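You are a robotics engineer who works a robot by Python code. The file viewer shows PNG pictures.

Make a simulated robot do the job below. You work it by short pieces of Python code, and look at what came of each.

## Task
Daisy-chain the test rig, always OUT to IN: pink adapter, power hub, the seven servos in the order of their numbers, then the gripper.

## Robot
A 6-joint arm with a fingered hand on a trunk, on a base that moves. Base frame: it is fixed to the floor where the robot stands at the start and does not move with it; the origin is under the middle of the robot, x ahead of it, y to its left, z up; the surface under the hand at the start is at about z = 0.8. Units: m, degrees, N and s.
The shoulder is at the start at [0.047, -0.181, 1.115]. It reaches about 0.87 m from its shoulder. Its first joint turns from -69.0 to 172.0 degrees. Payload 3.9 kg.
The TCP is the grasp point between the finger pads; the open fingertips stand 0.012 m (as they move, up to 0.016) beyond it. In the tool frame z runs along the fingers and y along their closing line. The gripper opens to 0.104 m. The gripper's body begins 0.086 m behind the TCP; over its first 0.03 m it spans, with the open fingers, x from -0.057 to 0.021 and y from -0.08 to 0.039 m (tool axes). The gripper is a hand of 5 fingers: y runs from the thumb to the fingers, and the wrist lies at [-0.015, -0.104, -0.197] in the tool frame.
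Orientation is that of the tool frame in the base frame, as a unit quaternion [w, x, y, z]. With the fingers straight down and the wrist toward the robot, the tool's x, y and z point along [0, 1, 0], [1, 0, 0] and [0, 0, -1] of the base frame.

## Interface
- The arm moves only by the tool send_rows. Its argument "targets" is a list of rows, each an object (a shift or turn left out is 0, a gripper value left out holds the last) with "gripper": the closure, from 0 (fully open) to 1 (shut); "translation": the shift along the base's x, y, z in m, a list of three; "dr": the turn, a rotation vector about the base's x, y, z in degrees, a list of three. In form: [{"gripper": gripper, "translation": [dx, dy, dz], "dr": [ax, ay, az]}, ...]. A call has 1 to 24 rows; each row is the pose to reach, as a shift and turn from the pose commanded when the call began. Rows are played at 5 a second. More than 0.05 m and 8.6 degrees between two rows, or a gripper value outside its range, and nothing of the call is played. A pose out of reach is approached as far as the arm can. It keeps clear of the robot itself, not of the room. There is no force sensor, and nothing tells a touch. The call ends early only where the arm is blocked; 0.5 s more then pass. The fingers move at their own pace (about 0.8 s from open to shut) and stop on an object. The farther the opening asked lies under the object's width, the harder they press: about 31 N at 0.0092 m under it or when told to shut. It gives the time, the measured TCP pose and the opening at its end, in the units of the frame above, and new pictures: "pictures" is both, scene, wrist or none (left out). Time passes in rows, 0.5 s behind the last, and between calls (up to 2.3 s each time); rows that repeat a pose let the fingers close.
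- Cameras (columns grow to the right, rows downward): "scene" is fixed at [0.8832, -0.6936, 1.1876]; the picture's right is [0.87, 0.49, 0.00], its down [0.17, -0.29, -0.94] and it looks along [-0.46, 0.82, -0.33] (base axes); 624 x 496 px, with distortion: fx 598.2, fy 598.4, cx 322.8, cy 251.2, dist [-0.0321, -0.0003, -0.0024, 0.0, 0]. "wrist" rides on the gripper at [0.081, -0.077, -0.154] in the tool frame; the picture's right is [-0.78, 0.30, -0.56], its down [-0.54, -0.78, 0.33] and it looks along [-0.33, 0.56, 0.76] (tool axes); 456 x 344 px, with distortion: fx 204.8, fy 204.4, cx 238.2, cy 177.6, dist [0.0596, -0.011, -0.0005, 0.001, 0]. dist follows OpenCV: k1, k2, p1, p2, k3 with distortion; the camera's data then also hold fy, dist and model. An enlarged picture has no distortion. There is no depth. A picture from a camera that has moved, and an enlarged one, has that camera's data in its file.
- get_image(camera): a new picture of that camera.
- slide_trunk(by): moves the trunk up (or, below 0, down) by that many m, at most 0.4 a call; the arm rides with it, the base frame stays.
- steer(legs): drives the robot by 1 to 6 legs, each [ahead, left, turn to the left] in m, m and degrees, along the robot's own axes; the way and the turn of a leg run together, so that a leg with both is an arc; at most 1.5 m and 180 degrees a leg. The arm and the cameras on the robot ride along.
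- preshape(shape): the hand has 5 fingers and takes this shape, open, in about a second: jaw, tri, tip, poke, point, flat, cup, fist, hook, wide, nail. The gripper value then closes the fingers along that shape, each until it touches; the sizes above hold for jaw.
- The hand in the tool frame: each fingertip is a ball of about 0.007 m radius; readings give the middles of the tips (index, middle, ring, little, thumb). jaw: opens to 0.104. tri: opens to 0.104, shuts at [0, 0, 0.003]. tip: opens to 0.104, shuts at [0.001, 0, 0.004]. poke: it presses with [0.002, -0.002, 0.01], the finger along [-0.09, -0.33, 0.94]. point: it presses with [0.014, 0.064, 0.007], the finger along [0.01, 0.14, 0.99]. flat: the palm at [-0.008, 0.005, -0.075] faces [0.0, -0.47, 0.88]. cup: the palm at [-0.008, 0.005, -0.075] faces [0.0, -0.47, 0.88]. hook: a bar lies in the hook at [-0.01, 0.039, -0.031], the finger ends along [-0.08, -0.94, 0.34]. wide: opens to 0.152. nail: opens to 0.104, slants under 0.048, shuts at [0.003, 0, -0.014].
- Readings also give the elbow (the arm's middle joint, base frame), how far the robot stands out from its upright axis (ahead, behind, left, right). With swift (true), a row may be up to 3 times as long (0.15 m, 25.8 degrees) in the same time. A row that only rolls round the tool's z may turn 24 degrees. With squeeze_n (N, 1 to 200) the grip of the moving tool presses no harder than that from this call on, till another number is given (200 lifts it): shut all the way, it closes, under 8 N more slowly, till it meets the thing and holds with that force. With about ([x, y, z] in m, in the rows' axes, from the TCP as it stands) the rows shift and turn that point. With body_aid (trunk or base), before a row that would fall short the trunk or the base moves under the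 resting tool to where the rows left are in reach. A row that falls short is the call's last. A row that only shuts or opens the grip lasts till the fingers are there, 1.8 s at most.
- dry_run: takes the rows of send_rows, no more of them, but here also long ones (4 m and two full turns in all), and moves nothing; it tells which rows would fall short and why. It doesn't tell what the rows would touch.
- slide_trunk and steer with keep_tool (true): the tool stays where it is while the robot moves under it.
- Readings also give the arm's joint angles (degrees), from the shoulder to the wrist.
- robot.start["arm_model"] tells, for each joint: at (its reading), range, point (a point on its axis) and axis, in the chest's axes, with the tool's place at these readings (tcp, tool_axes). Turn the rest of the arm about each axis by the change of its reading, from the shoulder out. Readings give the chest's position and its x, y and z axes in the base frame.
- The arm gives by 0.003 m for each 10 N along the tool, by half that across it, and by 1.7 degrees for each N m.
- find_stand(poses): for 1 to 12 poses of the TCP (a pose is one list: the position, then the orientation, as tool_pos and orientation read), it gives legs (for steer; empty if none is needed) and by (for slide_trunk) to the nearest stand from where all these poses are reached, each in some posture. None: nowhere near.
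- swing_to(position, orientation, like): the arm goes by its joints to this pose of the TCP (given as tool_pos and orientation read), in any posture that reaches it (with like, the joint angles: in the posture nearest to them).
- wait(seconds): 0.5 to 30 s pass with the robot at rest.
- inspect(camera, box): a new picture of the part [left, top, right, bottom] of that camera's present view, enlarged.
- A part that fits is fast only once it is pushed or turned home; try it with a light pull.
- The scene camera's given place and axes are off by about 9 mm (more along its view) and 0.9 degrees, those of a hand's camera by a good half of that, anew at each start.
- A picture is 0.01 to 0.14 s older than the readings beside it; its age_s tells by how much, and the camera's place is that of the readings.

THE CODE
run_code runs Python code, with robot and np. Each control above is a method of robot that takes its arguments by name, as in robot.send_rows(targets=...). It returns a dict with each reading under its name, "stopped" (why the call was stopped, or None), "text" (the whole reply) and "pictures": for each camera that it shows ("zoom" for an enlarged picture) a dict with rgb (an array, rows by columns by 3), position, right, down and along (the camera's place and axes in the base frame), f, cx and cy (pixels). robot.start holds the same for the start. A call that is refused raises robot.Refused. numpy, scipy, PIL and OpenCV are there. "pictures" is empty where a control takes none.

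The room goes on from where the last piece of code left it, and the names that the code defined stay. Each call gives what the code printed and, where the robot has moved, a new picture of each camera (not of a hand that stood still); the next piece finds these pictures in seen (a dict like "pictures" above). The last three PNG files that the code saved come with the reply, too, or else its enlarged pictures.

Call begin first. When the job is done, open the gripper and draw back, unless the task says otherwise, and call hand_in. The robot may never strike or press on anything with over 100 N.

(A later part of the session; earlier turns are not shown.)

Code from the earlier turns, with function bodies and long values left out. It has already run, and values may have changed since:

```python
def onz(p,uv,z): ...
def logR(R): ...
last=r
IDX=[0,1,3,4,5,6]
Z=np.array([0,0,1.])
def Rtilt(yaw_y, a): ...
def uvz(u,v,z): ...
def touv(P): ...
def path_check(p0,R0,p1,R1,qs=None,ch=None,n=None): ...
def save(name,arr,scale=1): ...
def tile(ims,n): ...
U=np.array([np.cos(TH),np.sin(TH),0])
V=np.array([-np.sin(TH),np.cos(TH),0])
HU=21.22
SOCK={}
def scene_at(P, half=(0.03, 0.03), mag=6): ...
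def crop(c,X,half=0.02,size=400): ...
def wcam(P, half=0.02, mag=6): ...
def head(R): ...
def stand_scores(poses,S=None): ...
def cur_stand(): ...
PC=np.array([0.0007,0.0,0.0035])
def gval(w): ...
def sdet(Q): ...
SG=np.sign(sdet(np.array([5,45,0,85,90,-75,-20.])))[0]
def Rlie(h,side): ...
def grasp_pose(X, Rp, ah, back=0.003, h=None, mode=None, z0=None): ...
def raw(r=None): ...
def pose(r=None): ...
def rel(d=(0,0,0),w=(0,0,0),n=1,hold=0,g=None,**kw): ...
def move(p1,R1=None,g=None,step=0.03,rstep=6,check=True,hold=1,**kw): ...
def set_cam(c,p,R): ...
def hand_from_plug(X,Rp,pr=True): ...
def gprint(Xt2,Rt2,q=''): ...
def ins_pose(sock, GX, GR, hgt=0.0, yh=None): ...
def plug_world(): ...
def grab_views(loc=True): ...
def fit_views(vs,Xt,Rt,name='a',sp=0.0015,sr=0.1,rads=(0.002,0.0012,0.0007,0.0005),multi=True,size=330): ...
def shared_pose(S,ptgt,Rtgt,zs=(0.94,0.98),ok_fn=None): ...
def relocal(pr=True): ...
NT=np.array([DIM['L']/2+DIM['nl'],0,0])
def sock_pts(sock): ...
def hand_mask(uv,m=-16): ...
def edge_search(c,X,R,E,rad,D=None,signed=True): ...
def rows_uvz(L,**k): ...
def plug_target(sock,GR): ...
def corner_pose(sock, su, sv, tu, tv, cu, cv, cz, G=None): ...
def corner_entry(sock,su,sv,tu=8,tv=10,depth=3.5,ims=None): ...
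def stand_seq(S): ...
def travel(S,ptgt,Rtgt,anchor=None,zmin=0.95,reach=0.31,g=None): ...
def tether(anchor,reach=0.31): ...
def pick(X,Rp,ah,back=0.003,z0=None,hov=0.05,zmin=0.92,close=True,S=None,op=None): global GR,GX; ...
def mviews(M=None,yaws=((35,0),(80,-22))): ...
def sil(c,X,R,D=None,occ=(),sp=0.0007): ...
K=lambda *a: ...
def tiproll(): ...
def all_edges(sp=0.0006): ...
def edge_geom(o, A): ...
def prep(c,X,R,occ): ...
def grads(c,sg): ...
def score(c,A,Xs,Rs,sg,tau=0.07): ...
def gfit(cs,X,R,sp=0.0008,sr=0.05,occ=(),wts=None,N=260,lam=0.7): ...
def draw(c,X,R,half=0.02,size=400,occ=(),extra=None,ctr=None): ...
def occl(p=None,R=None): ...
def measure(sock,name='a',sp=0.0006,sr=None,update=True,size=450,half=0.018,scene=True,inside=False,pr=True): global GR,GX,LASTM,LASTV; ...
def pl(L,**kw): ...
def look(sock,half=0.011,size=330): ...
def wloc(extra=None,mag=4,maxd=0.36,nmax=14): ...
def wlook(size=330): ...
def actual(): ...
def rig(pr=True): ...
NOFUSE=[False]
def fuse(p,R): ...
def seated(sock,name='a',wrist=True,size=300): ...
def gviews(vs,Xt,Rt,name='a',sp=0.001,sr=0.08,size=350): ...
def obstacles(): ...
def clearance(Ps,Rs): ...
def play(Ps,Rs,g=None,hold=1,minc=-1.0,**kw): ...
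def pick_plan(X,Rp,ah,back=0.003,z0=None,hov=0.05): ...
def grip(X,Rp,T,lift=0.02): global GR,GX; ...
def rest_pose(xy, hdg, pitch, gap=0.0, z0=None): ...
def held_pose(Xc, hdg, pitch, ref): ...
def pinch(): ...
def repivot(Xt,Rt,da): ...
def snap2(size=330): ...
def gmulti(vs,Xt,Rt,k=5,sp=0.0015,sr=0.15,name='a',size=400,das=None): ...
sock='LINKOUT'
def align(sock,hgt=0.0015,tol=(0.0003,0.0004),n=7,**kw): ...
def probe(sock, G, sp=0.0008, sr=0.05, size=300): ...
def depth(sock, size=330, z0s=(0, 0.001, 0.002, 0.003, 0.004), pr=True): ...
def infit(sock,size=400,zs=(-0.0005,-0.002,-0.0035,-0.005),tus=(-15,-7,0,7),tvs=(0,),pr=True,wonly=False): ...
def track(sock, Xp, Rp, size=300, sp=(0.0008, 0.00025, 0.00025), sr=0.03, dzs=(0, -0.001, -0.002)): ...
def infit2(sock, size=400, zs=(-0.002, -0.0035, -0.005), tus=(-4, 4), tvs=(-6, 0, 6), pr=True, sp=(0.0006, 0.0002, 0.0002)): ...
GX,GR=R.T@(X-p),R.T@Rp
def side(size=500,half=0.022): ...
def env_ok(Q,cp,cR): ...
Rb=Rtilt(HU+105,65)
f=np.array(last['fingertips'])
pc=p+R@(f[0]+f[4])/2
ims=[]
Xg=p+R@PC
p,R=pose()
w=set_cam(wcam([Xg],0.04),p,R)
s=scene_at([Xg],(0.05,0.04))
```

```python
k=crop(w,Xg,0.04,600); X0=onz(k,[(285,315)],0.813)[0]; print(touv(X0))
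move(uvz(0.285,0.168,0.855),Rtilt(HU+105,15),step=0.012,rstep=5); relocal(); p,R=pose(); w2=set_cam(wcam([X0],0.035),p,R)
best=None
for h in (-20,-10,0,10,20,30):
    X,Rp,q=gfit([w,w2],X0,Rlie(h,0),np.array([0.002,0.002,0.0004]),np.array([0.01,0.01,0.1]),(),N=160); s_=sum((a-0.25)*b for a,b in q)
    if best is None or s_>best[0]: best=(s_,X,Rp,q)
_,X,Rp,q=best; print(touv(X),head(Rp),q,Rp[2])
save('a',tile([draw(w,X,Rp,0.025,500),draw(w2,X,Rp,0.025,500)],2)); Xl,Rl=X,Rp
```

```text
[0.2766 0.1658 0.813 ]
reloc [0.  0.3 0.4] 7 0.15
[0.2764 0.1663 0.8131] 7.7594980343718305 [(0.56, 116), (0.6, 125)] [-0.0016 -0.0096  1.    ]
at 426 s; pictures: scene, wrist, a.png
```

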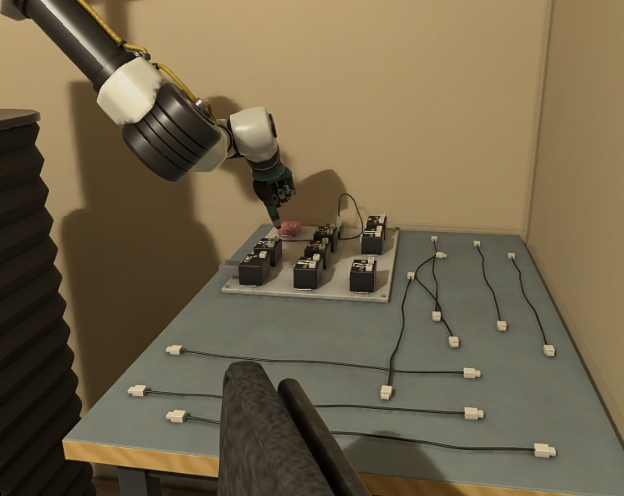

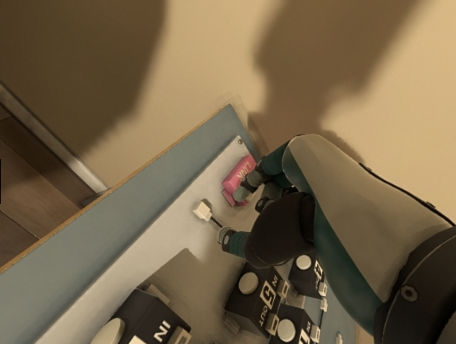

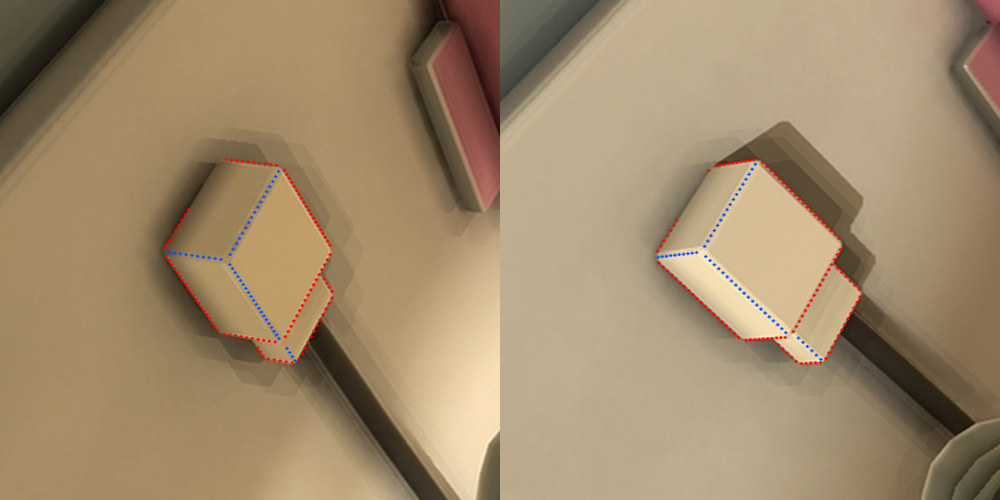

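```python
pk,Rk=grasp_pose(Xl,Rl,65,0.004,h=0.0072,z0=0.809)
p0,R0=pose(); c=path_check(p0,R0,pk+0.03*Z,Rk); print(c[0],c[2][IDX].round(),clearance([pk],[Rk]))
move(pk+0.03*Z,Rk,g=gval(0.022),step=0.012,rstep=4); print(last['joint angles'])
move(pk+0.010*Z,Rk,step=0.008); q=hand_from_plug(Xl,Rl)
move(pk+0.002*Z,Rk,step=0.005); q=hand_from_plug(Xl,Rl); print(touv(pose()[0]-raw()[0])*1000)
p,R=pose(); save('a',draw(set_cam(wcam([Xl],0.025),p,R),Xl,Rl,0.02,500,occ=occl()))
```

```text
True [-12.  13.  86. -65. -41.  18.] (5.6, 'board', 0)
[-12.3, 12.9, 0.0, 86.2, -65.2, -41.1, 17.5]
hand corr [0.1 0.3 0.8] [(75, 83)]
hand corr [0.2 0.1 0.6] [(63, 82)]
[-0.7296  0.2408  0.7836]
at 431 s; pictures: scene, wrist, a.png
```

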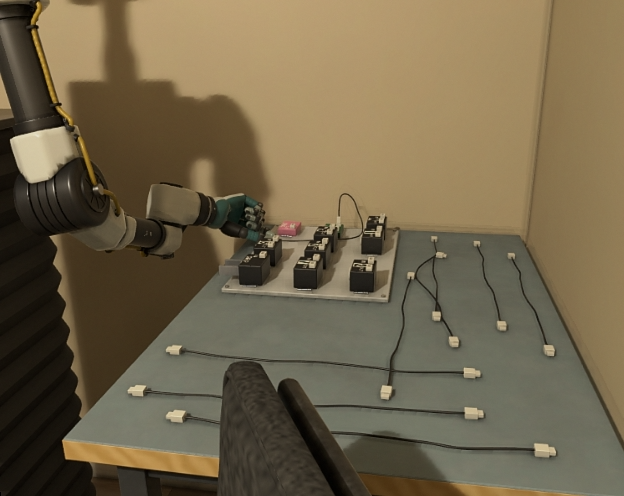

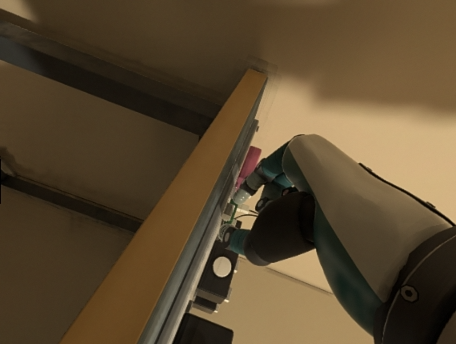

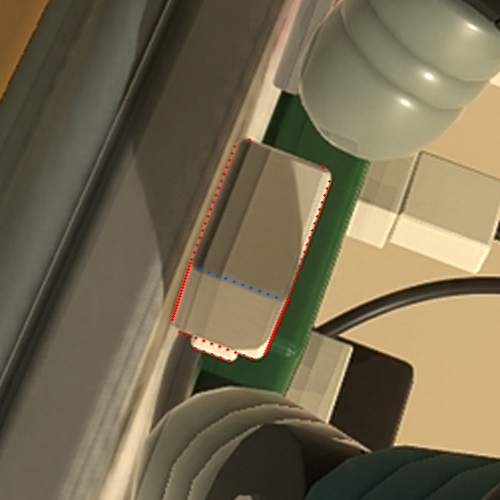

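```python
move(pk,Rk,step=0.005); ims=[]
def tipinfo():
    f=np.array(last['fingertips'])*1000; return 'idx %s th %s d %.1f w %.1f'%(f[0].round(1).tolist(),f[4].round(1).tolist(),np.linalg.norm(f[0]-f[4]),last['grip_width']*1000)
def wshot(size=350,half=0.02):
    p,R=pose(); c=p+R@PC; return crop(wcam([c],half+0.004),c,half,size)['rgb']
print('open',tipinfo()); ims.append(wshot())
for sq in (2,4,7):
    rel(g=1.0,squeeze_n=sq); print(sq,tipinfo()); rel(hold=4); print('   ',tipinfo()); ims.append(wshot())
save('a',tile(ims,4))
```

```text
open idx [0.2, 17.7, 4.1] th [0.2, -19.3, 2.5] d 37.0 w 22.0
2 idx [0.3, 11.1, 3.8] th [0.7, -12.8, 3.6] d 23.9 w 6.3
    idx [0.3, 11.1, 3.8] th [0.7, -12.8, 3.6] d 23.9 w 6.4
4 idx [0.3, 11.1, 3.8] th [0.0, -12.0, 3.4] d 23.1 w 7.6
    idx [0.3, 11.1, 3.8] th [0.0, -12.0, 3.4] d 23.1 w 7.5
7 idx [1.1, 9.7, 4.0] th [0.0, -12.0, 3.4] d 21.7 w 6.1
    idx [1.1, 9.7, 4.0] th [0.0, -12.0, 3.4] d 21.7 w 6.3
at 437 s; pictures: scene, wrist, a.png
```

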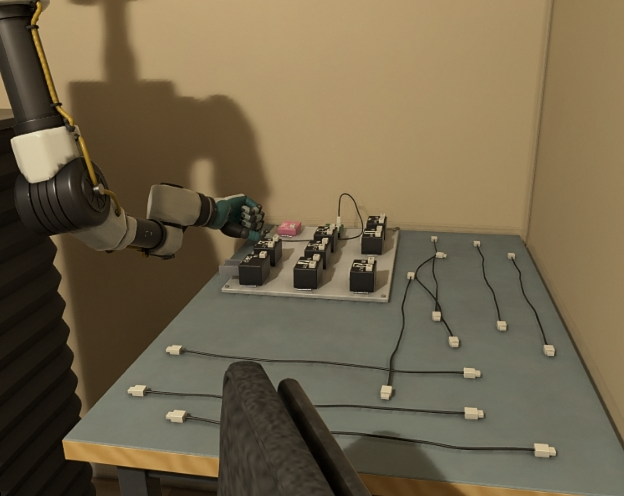

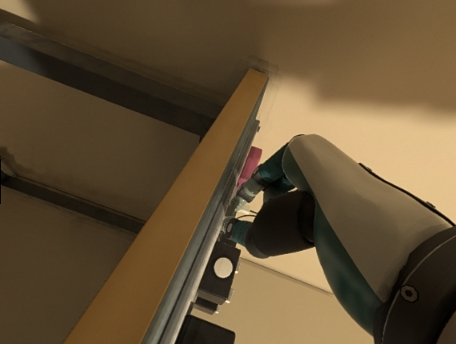

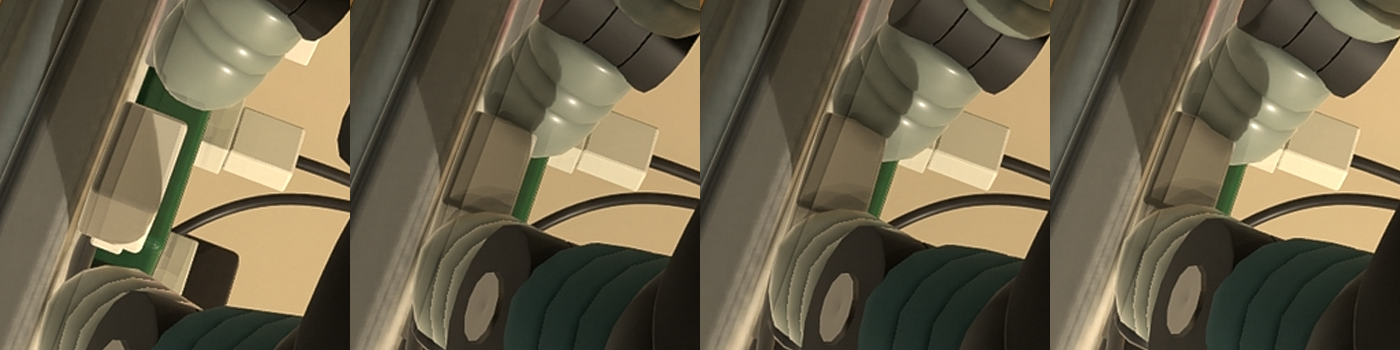

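```python
p,R=pose(); p=p+max(0,0.809+0.0076-(p+R@PC)[2])*Z; GX,GR=R.T@(Xl-p),R.T@Rl; GX[1]=-0.001; gprint(GX,GR)
rel([0,0,0.02],n=4,hold=1); print(tipinfo()); ims=[wshot()]
move(uvz(0.29,0.18,0.86),Rtilt(HU+95,35),step=0.012,rstep=5); print(tipinfo()); ims.append(wshot())
p1,R1=ins_pose(sock,GX,GR,0.02); p0,R0=pose(); c=path_check(p0,R0,p1,R1); print(c[0],c[2][IDX].round(),SG*sdet(c[2]),clearance([p1],[R1]))
for a_ in (65,55,45):
    G_=repivot(GX,GR,a_-65); p1,R1=ins_pose(sock,*G_,0.0); sc,Qs=stand_scores([(p1,R1)],cur_stand()[None]); print(a_,sc,Qs[0,0][IDX].round()); gprint(*G_)
save('a',tile(ims+[side(350)],3))
```

```text
in hand [ 2.8 -1.   7.4] W a 65.0 n.y -0.0 roll 0.6 pinch in plug [-2.6  1.   3.5] 
idx [1.1, 9.7, 4.0] th [0.0, -12.0, 3.4] d 21.7 w 6.3
idx [1.1, 9.7, 4.0] th [0.0, -12.0, 3.4] d 21.7 w 6.4
True [  9.  50.  71.  83. -56. -15.] [0.5226] (45.1, 'LINKOUT', 4)
65 [24.2124] [ 10.  47.  68.  82. -56. -18.]
in hand [ 2.8 -1.   7.4] W a 65.0 n.y -0.0 roll 0.6 pinch in plug [-2.6  1.   3.5] 
55 [21.9835] [ 18.  46.  53.  92. -63. -28.]
in hand [ 2.1 -1.   7.7] W a 55.0 n.y -0.0 roll 0.6 pinch in plug [-2.6  1.   3.5] 
45 [-99.] [0. 0. 0. 0. 0. 0.]
in hand [ 1.3 -1.   7.8] W a 45.0 n.y -0.0 roll 0.6 pinch in plug [-2.6  1.   3.5]
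at 440 s; pictures: scene, wrist, a.png
```

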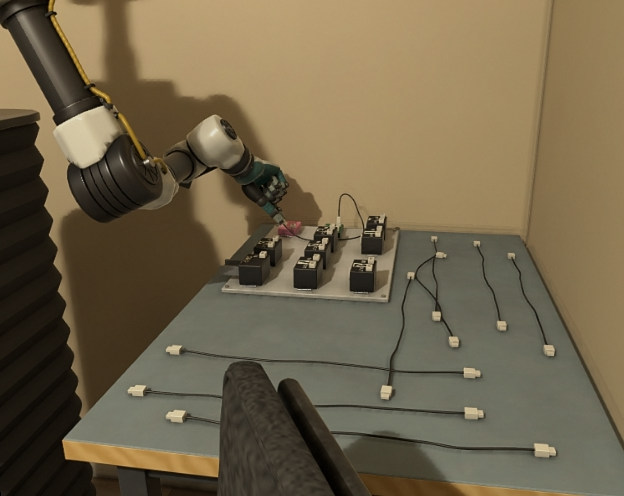

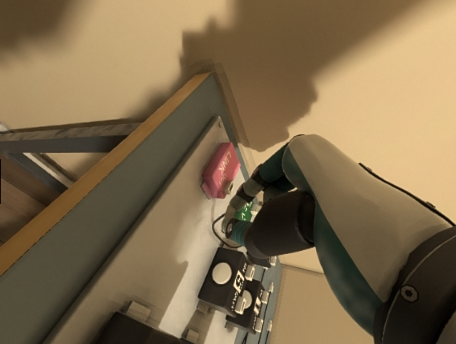

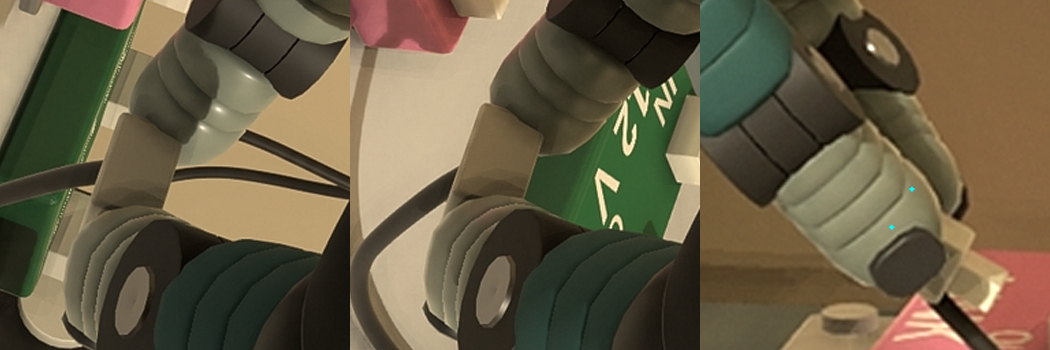

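```python
vs=grab_views()
p1,R1=ins_pose(sock,GX,GR,0.022); move(p1,R1,step=0.012,rstep=4); print(tipinfo())
vs+=grab_views()
o=gmulti(vs,GX,GR,k=4,sp=0.001,sr=0.08,das=(0,-8,8)); print(o if o is None else len(o)); gprint(GX,GR)
```

```text
reloc [-0.5  0.3  0.4] 8 0.08
idx [1.1, 9.7, 4.0] th [1.5, -12.1, 3.3] d 21.8 w 6.6
reloc [-0.2 -0.1 -0.5] 4 0.09
in hand [ 2.1 -2.   8.6] W a 66.2 n.y -7.2 roll 2.9 pinch in plug [-4.3  1.3  3.4] [(0.68, 63), (0.67, 39), (0.63, 43), (0.72, 39)]
2
in hand [ 2.8 -1.   7.4] W a 65.0 n.y -0.0 roll 0.6 pinch in plug [-2.6  1.   3.5] 
at 444 s; pictures: scene, wrist, a.png
```

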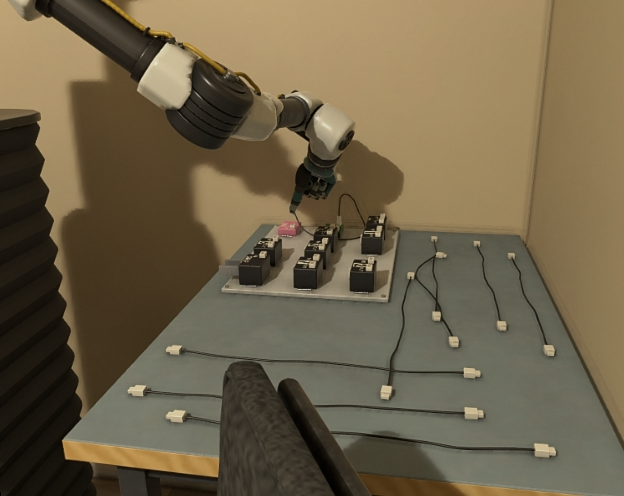

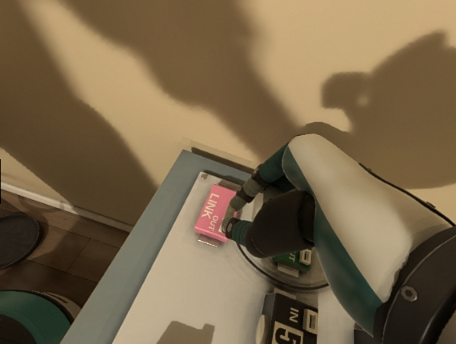

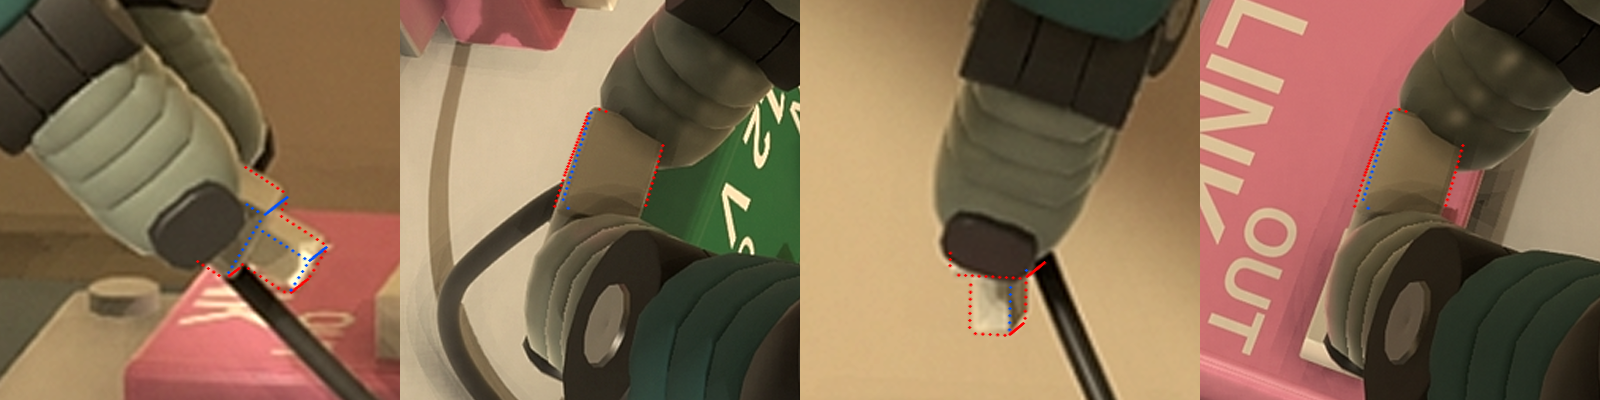

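```python
GX,GR=o; p1,R1=ins_pose(sock,GX,GR,0.02); move(p1,R1,step=0.006,rstep=3); p1,R1=ins_pose(sock,GX,GR,0.005); print(clearance([p1],[R1])); move(p1,R1,step=0.003)
e,X,Rp=measure(sock,sp=0.0005,sr=(0.04,0.04,0.04),size=500,half=0.022); gprint(GX,GR); print(tipinfo())
```

```text
(30.5, 'LINKOUT', 4)
tip-sock [1.26 0.5  4.62] tilt [0.6 2.5] yaw 1.4 [(0.62, 38), (0.71, 37)] loc 4 | vs rigid [ 0.2  0.7 -0.7] tips d 21.8 roll -0.2 ny 5.1
in hand [ 1.8 -2.   9.2] W a 65.6 n.y -4.7 roll 4.3 pinch in plug [-4.9  1.3  3.4] 
idx [1.1, 9.7, 4.0] th [1.5, -12.1, 3.3] d 21.8 w 6.6
at 447 s; pictures: scene, wrist, a.png
```

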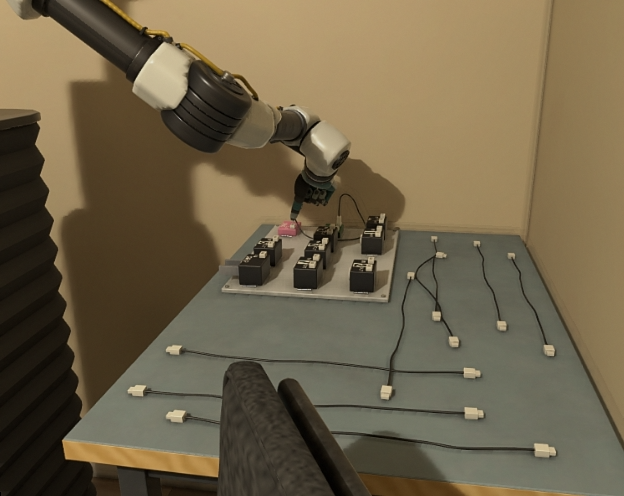

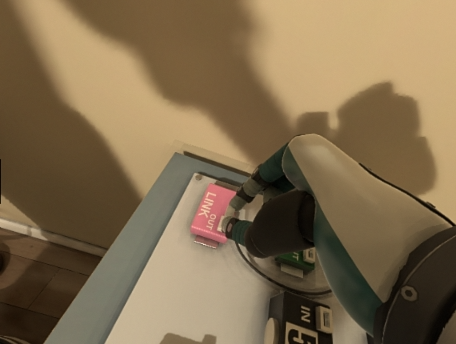

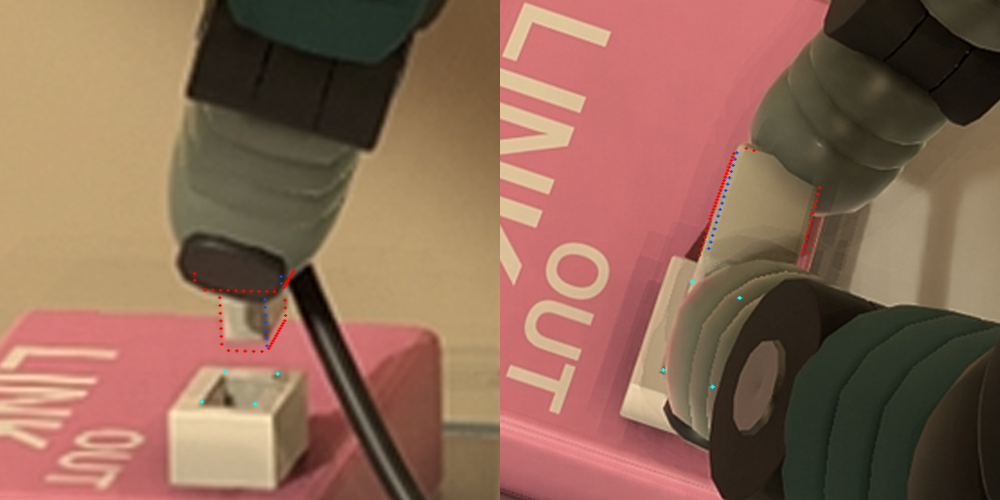

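```python
GX,GR=o; vs+=grab_views(False)
pH,RH=ins_pose(sock,GX,GR,0.022); move(pH,RH,step=0.006)
Mb=uvz(0.31,0.19,0.872); Rb=Rtilt(HU+30,5); c=path_check(*pose(),Mb,Rb); print(c[0],c[2][IDX].round(),clearance([Mb],[Rb]))
move(Mb,Rb,step=0.01,rstep=6); v2=grab_views()
o=gmulti([vs[0],vs[2],vs[4],v2[0],vs[1],vs[3],vs[5],v2[1]],GX,GR,k=4,sp=0.0007,sr=0.05)
```

```text
True [  5.  26.  91.  -9. -82.  61.] (48.4, 'LINKOUT', 0)
reloc [-0.7 -0.8  0.2] 13 0.18
in hand [ 2.1 -2.1  8.6] W a 66.6 n.y 0.5 roll 2.9 pinch in plug [-4.1  2.   3.4] [(0.67, 59), (0.6, 43), (0.6, 37), (0.68, 92), (0.63, 37), (0.71, 37), (0.68, 37), (0.52, 37)]
at 451 s; pictures: scene, wrist, a.png
```

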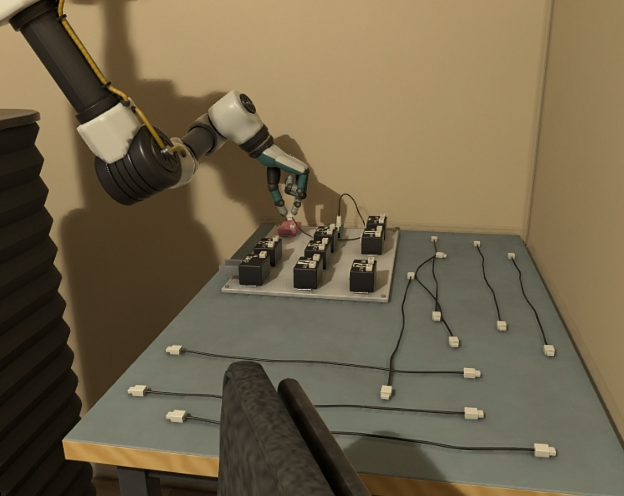

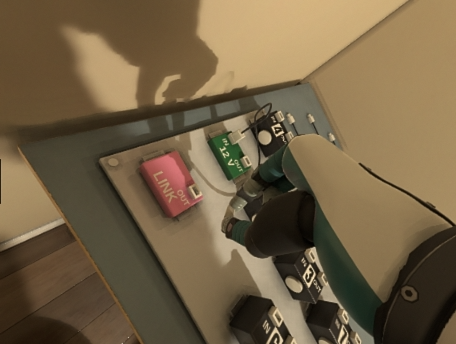

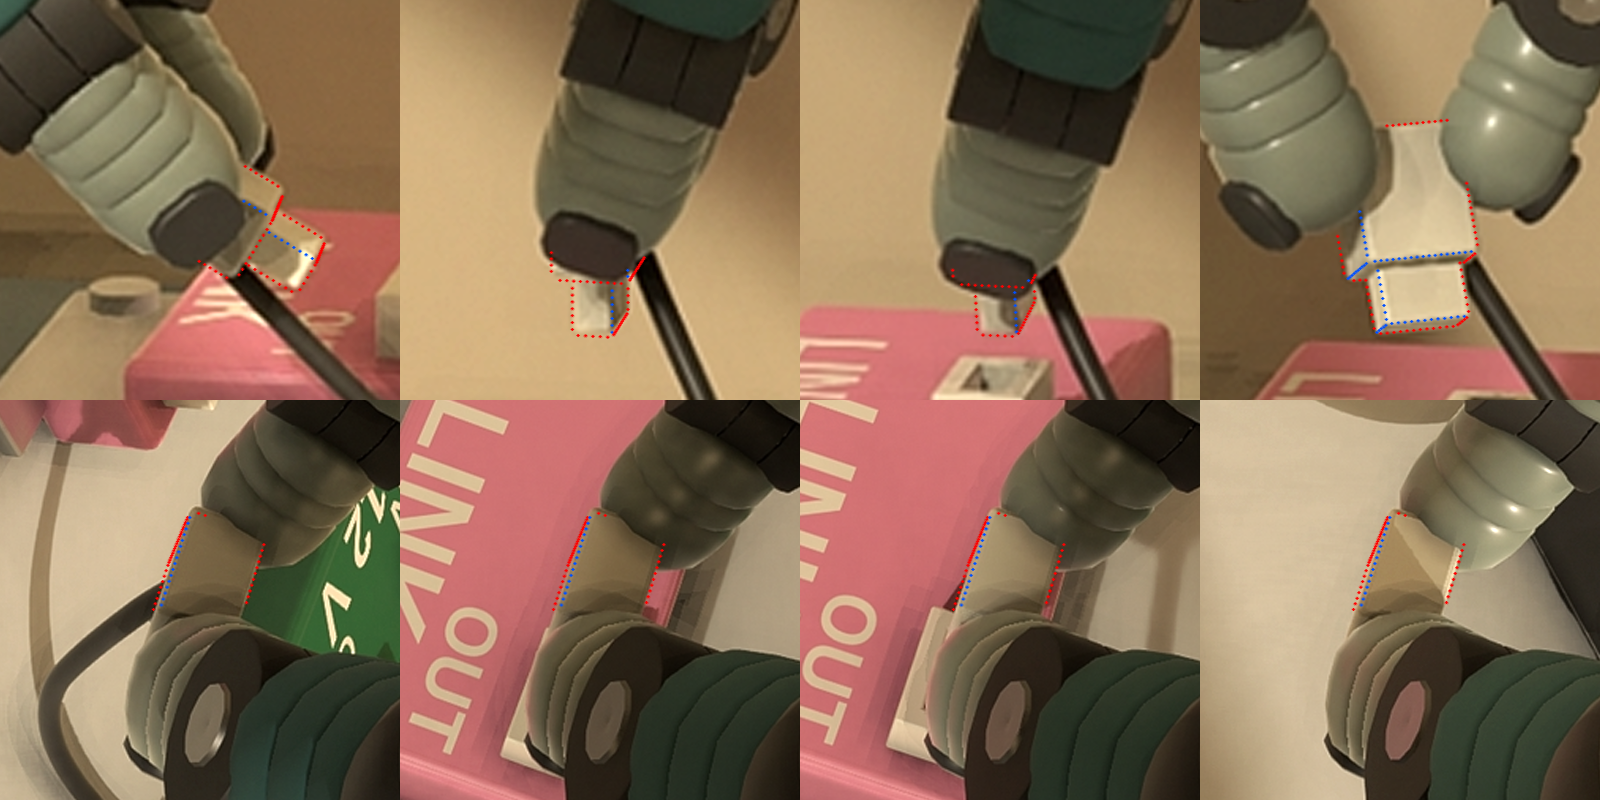

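```python
GX,GR=o; oc=occl(np.zeros(3),np.eye(3))
move(uvz(0.31,0.19,0.872),Rtilt(HU+55,-15),step=0.01,rstep=6); v3=grab_views()
o=gmulti([v2[0],v3[0],vs[2],vs[4],v2[1],v3[1]],GX,GR,k=4,sp=0.0004,sr=0.03,name=None); GX,GR=o
save('a',tile([draw(c,GX,GR,0.013,500,occ=oc,ctr=GX+GR@NT*0.4) for c in [v2[0],v3[0],vs[2],vs[4],v2[1],v3[1]]],3))
```

```text
reloc [ 0.3  1.  -0.5] 5 0.04
in hand [ 1.9 -2.1  8.6] W a 65.7 n.y -0.0 roll 5.0 pinch in plug [-4.1  1.8  3.4] [(0.66, 93), (0.54, 78), (0.57, 43), (0.61, 37), (0.53, 38), (0.52, 38)]
at 453 s; pictures: scene, wrist, a.png
```

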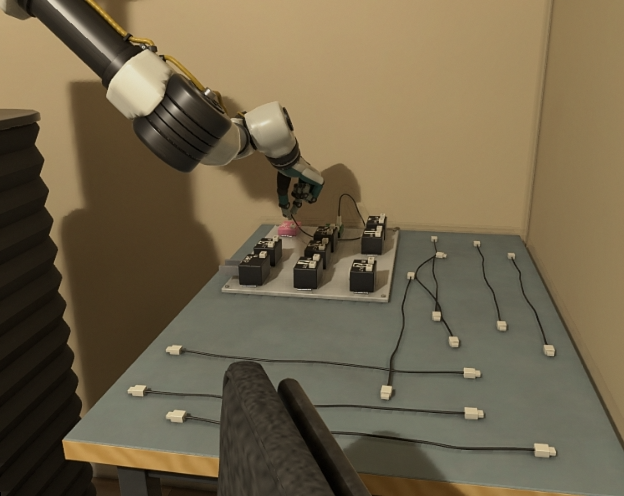

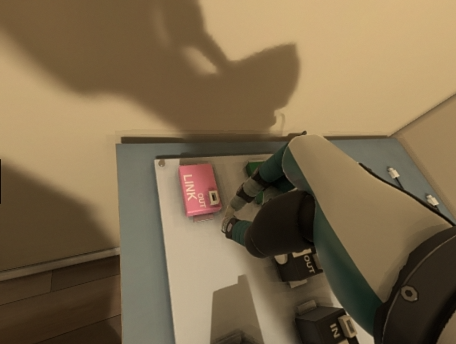

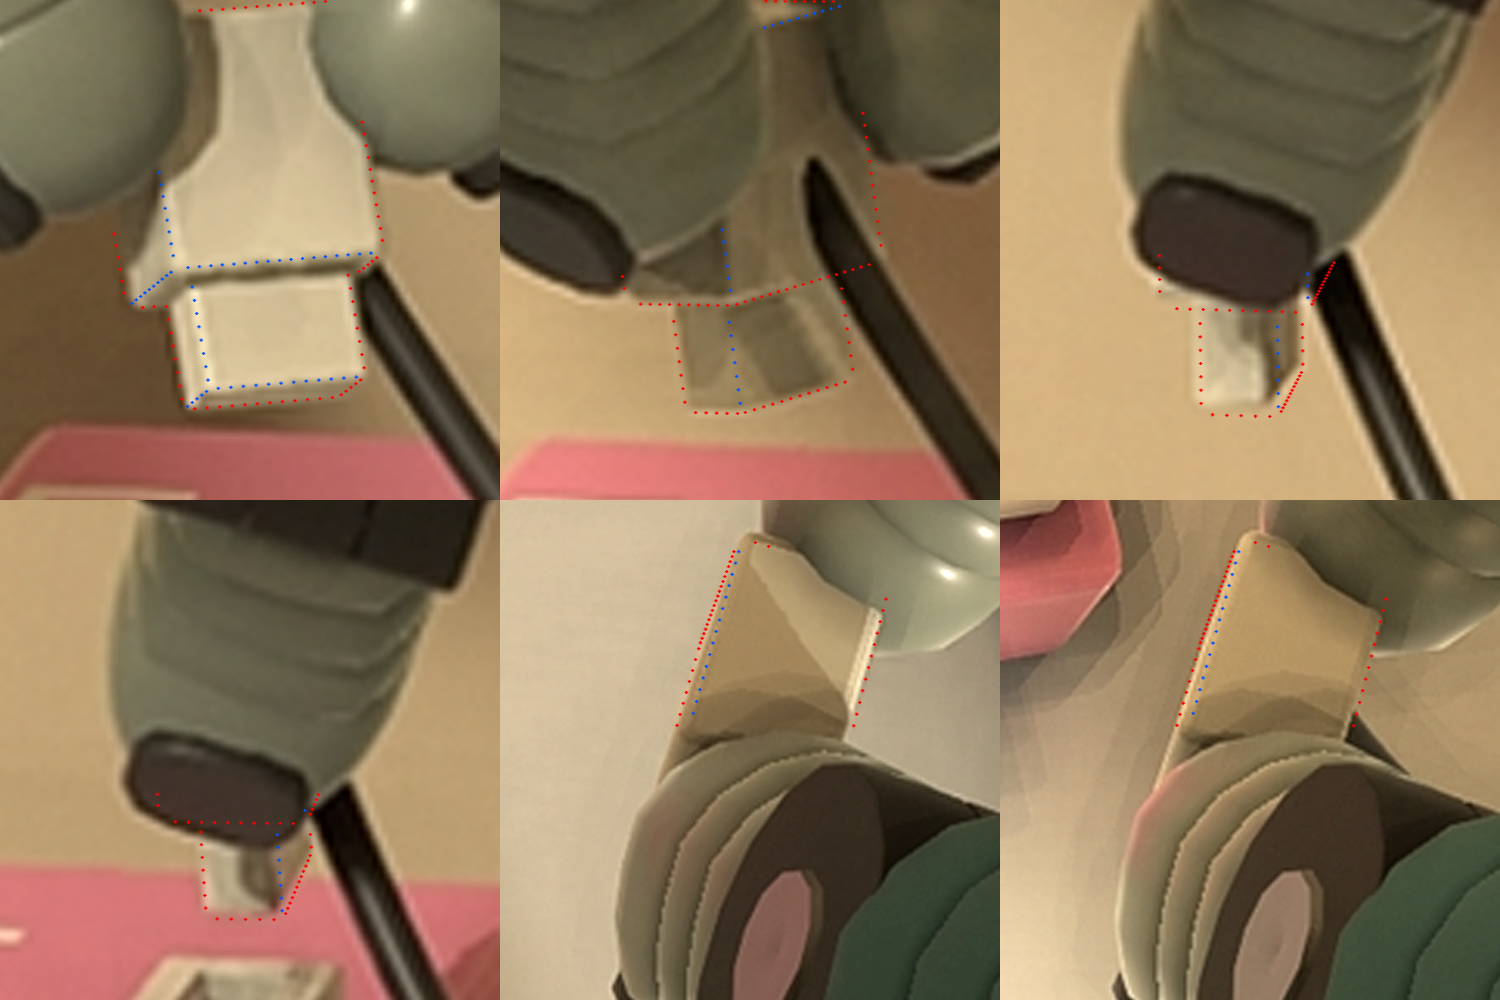

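```python
GM=(GX.copy(),GR.copy())
def nosefit(sock,size=330,half=0.012,sp=0.0005):
    # translation-only check of the nose in the scene picture (u and apparent height)
    p,R=pose() if not NOFUSE[0] else actual(); X0,R0=p+R@GX,R@GR; c=SOCK[sock]+0.004*Z; s=scene_at([c],(0.02,0.02)); oc=occl(p,R)+[(SOCK[sock]-0.005*Z-0.007*V,SOCK[sock]-0.005*Z+0.003*V,0.005)]
    X,Rp,q=gfit([s],X0,R0,sp,0.004,oc,N=120); d=X-X0; r=X0-s['position']; r/=np.linalg.norm(r); h=np.cross(r,Z); h/=np.linalg.norm(h); up=np.cross(h,r)
    return d@h*1000,d@up*1000,q,draw(s,X0,R0,half,size,occ=oc,extra=sock_pts(sock),ctr=c)
def align2(sock,hgt=0.0015,tol=0.00025,n=8):
    for k in range(n):
        p,R=ins_pose(sock,GX,GR,hgt)
        if np.degrees(np.linalg.norm(logR(R@pose()[1].T)))<1.0: R=pose()[1]; X,Rp=plug_world(); p=pose()[0]+SOCK[sock]+hgt*Z-(X+Rp@NT)
        move(p,R,step=0.004); w=relocal(False); X,Rp=plug_world(); e=touv(X+Rp@NT-SOCK[sock]); print((e*1000).round(2),w['n'],end='; ')
        if abs(e[0])<tol and abs(e[1])<tol and e[2]>0.0003: break
    print(); return e
move(*ins_pose(sock,GX,GR,0.022),step=0.01,rstep=6); move(*ins_pose(sock,GX,GR,0.005),step=0.004); relocal(); a1=nosefit(sock,500); print(a1[:3])
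align2(sock,0.002); a2=nosefit(sock,500); print(a2[:3]); save('a',tile([a1[3],a2[3],wlook(500)],3))
```

```text
reloc [0.1 1.3 0.4] 4 0.06
(np.float64(-0.04089473033960144), np.float64(0.09907612654733286), [(0.7, 44)])
[ 0.79 -0.18  1.58] 4; [-0.47 -0.46  1.81] 4; [-0.24  0.07  2.  ] 4; 
(np.float64(-0.22281590742144627), np.float64(-0.014731372580524925), [(0.74, 44)])
at 459 s; pictures: scene, wrist, a.png
```

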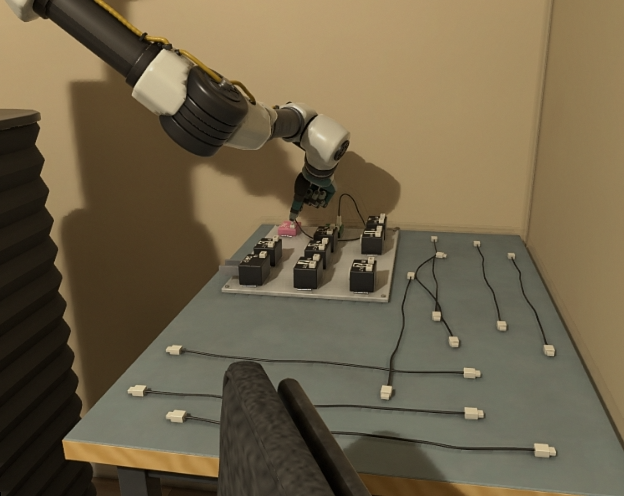

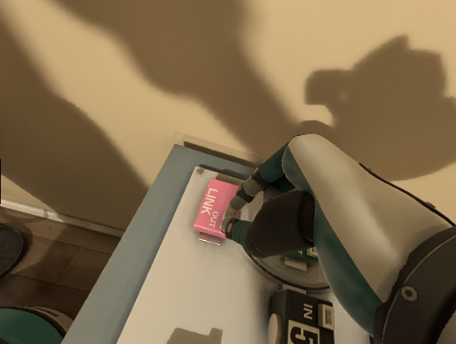

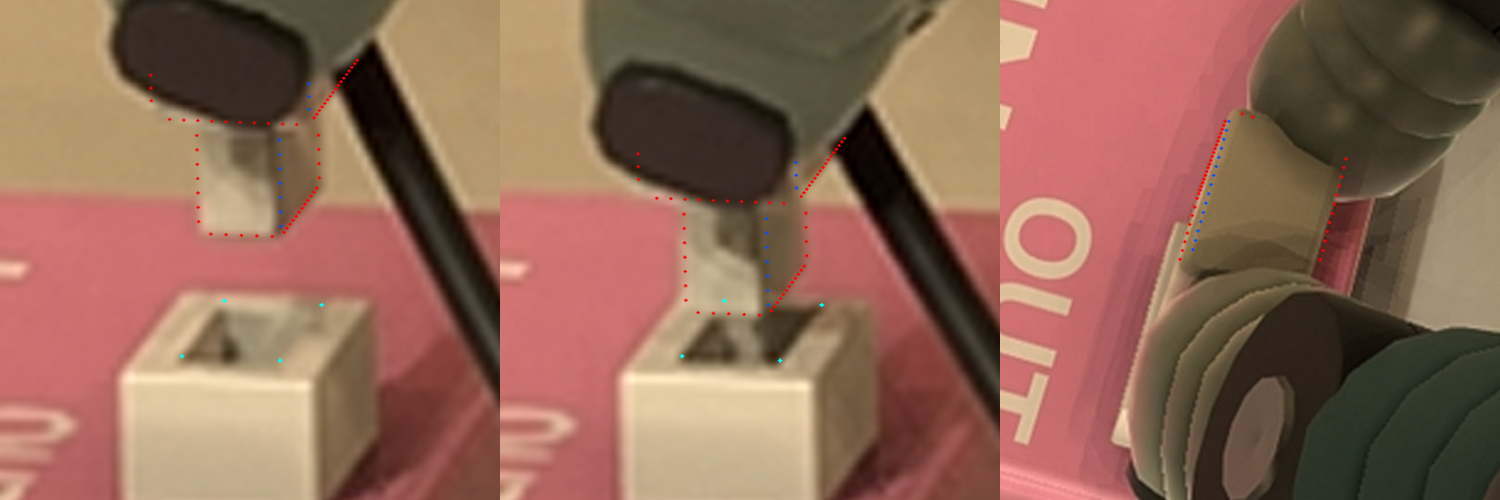

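```python
NOFUSE[0]=True; ims=[]
def stepinfo(sock,size=330):
    a=nosefit(sock,size,sp=0.001); p,R=actual(); e=touv(p+R@GX+R@GR@NT-SOCK[sock])*1000; lag=touv(p-pose()[0])*1000
    print('rigid',e.round(1),'lag',lag.round(1),'scene dh %.1f dup %.1f'%a[:2],a[2],tipinfo())
    w=set_cam(wcam([p+R@GX],0.022),p,R); return np.vstack([a[3],draw(w,p+R@GX,R@GR,0.014,size,occ=occl(p,R))]),e,lag
for d in (uvz(0.00035,0,-0.0022),-0.0015*Z,-0.0015*Z,-0.0015*Z):
    rel(d,n=2,hold=1); im,e,lag=stepinfo(sock); ims.append(im)
save('a',np.hstack(ims))
```

```text
rigid [0.8 0.1 0.4] lag [0.7 0.  0.6] scene dh -1.0 dup -0.0 [(0.75, 43)] idx [1.1, 9.7, 4.0] th [1.5, -12.1, 3.3] d 21.8 w 6.5
rigid [ 0.3 -0.1 -0.4] lag [ 0.2 -0.2  1.3] scene dh -0.7 dup -0.0 [(0.7, 42)] idx [1.1, 9.7, 4.0] th [1.5, -12.1, 3.3] d 21.8 w 6.5
rigid [ 1.   0.1 -1.4] lag [0.9 0.  1.8] scene dh -1.2 dup 0.3 [(0.7, 33)] idx [1.1, 9.7, 4.0] th [1.5, -12.1, 3.3] d 21.8 w 6.5
rigid [ 0.8  0.  -1.9] lag [ 0.7 -0.   2.8] scene dh -0.9 dup 0.3 [(0.69, 32)] idx [1.1, 9.7, 4.0] th [1.5, -12.1, 3.3] d 21.8 w 6.6
at 462 s; pictures: scene, wrist, a.png
```

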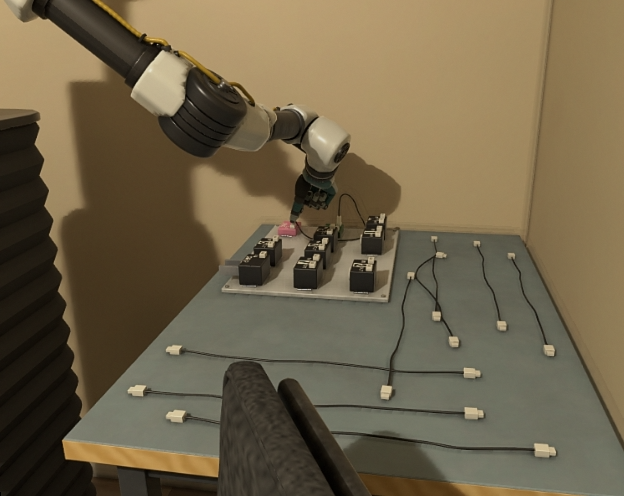

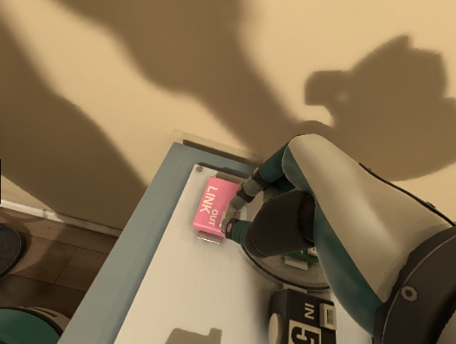

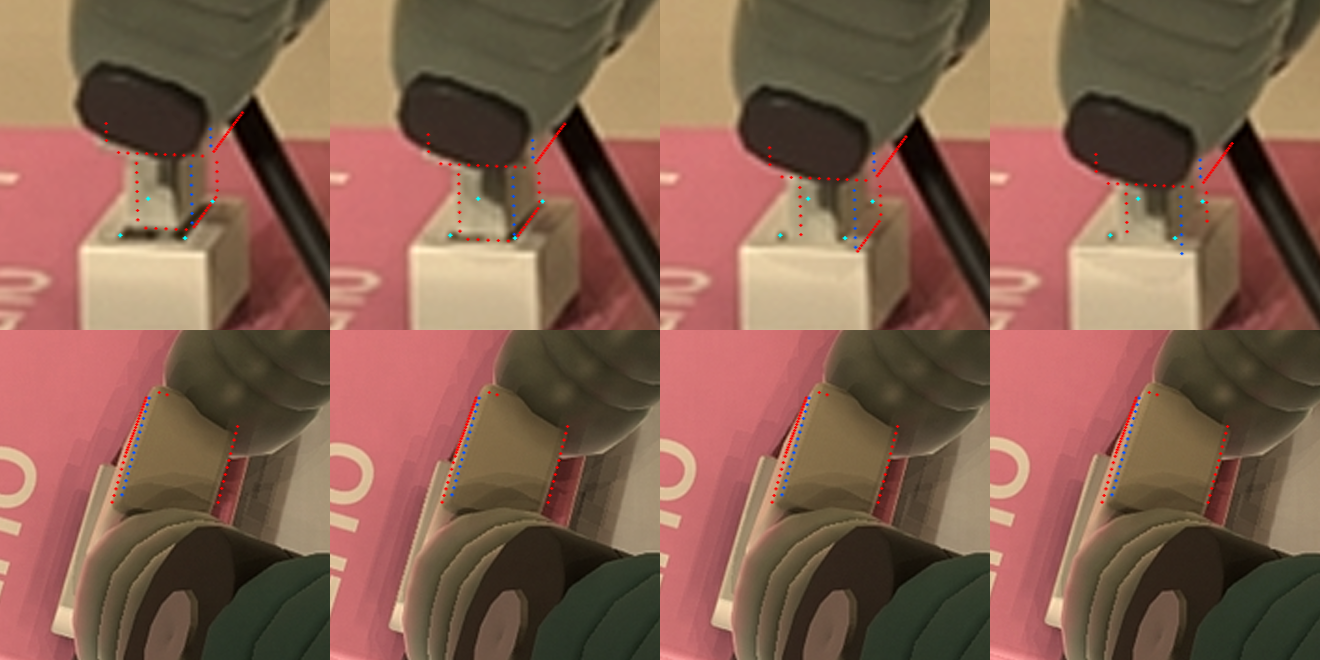

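```python
ims=[]
for d in (-0.0015*Z-0.0003*U,-0.0015*Z-0.0003*U):
    rel(d,n=2,hold=1); im,e,lag=stepinfo(sock,450); ims.append(im)
save('a',np.hstack(ims))
```

```text
rigid [ 1.1  0.1 -3.2] lag [1.3 0.  3. ] scene dh -1.0 dup 0.2 [(0.67, 27)] idx [1.1, 9.7, 4.0] th [1.5, -12.1, 3.3] d 21.8 w 6.8
rigid [ 1.6  0.1 -4.3] lag [2.  0.  3.4] scene dh -1.3 dup 0.3 [(0.69, 22)] idx [1.1, 9.7, 4.0] th [1.5, -12.1, 3.3] d 21.8 w 6.8
at 463 s; pictures: scene, wrist, a.png
```

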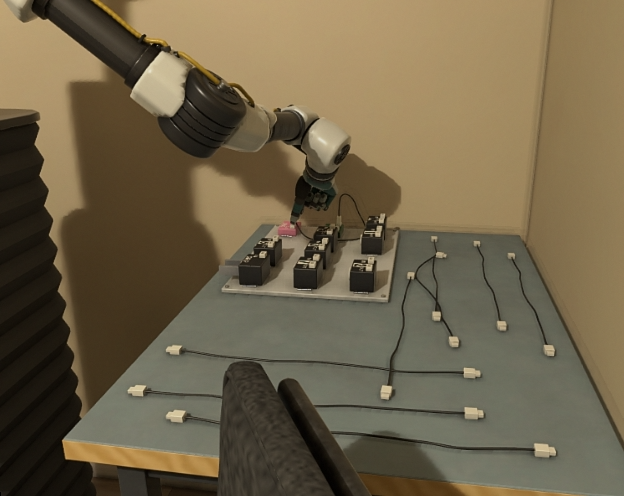

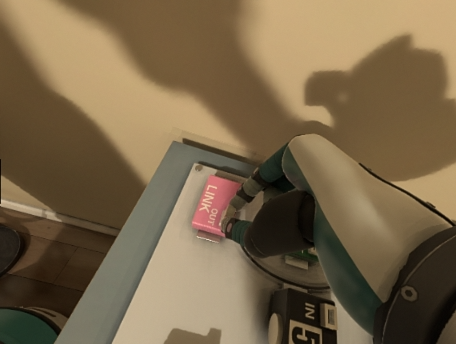

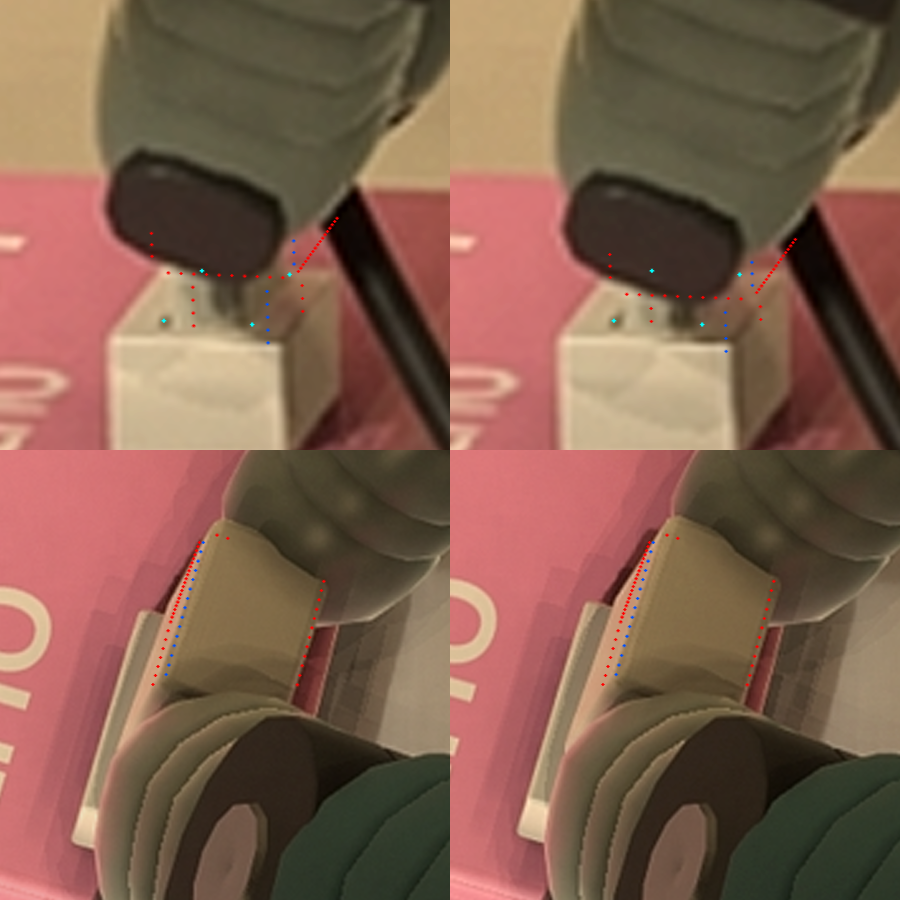

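```python
ims=[]
for d in (-0.0015*Z-0.0008*U,-0.0015*Z-0.0003*U,-0.0012*Z):
    rel(d,n=2,hold=1); im,e,lag=stepinfo(sock,450); ims.append(im)
save('a',np.hstack(ims))
```

```text
rigid [ 0.5  0.1 -4.9] lag [1.7 0.  4.3] scene dh -1.0 dup 0.4 [(0.63, 22)] idx [1.1, 9.7, 4.0] th [1.5, -12.1, 3.3] d 21.8 w 6.9
rigid [ 0.4  0.1 -7.5] lag [ 2.  -0.   3.2] scene dh -1.3 dup 0.6 [(0.78, 9)] idx [1.1, 9.7, 4.0] th [1.5, -12.1, 3.3] d 21.8 w 6.9
rigid [ 0.2  0.5 -8.4] lag [1.8 0.4 3.5] scene dh -1.0 dup 1.0 [(0.72, 5)] idx [1.1, 9.7, 4.0] th [1.5, -12.1, 3.3] d 21.8 w 6.7
at 465 s; pictures: scene, wrist, a.png
```

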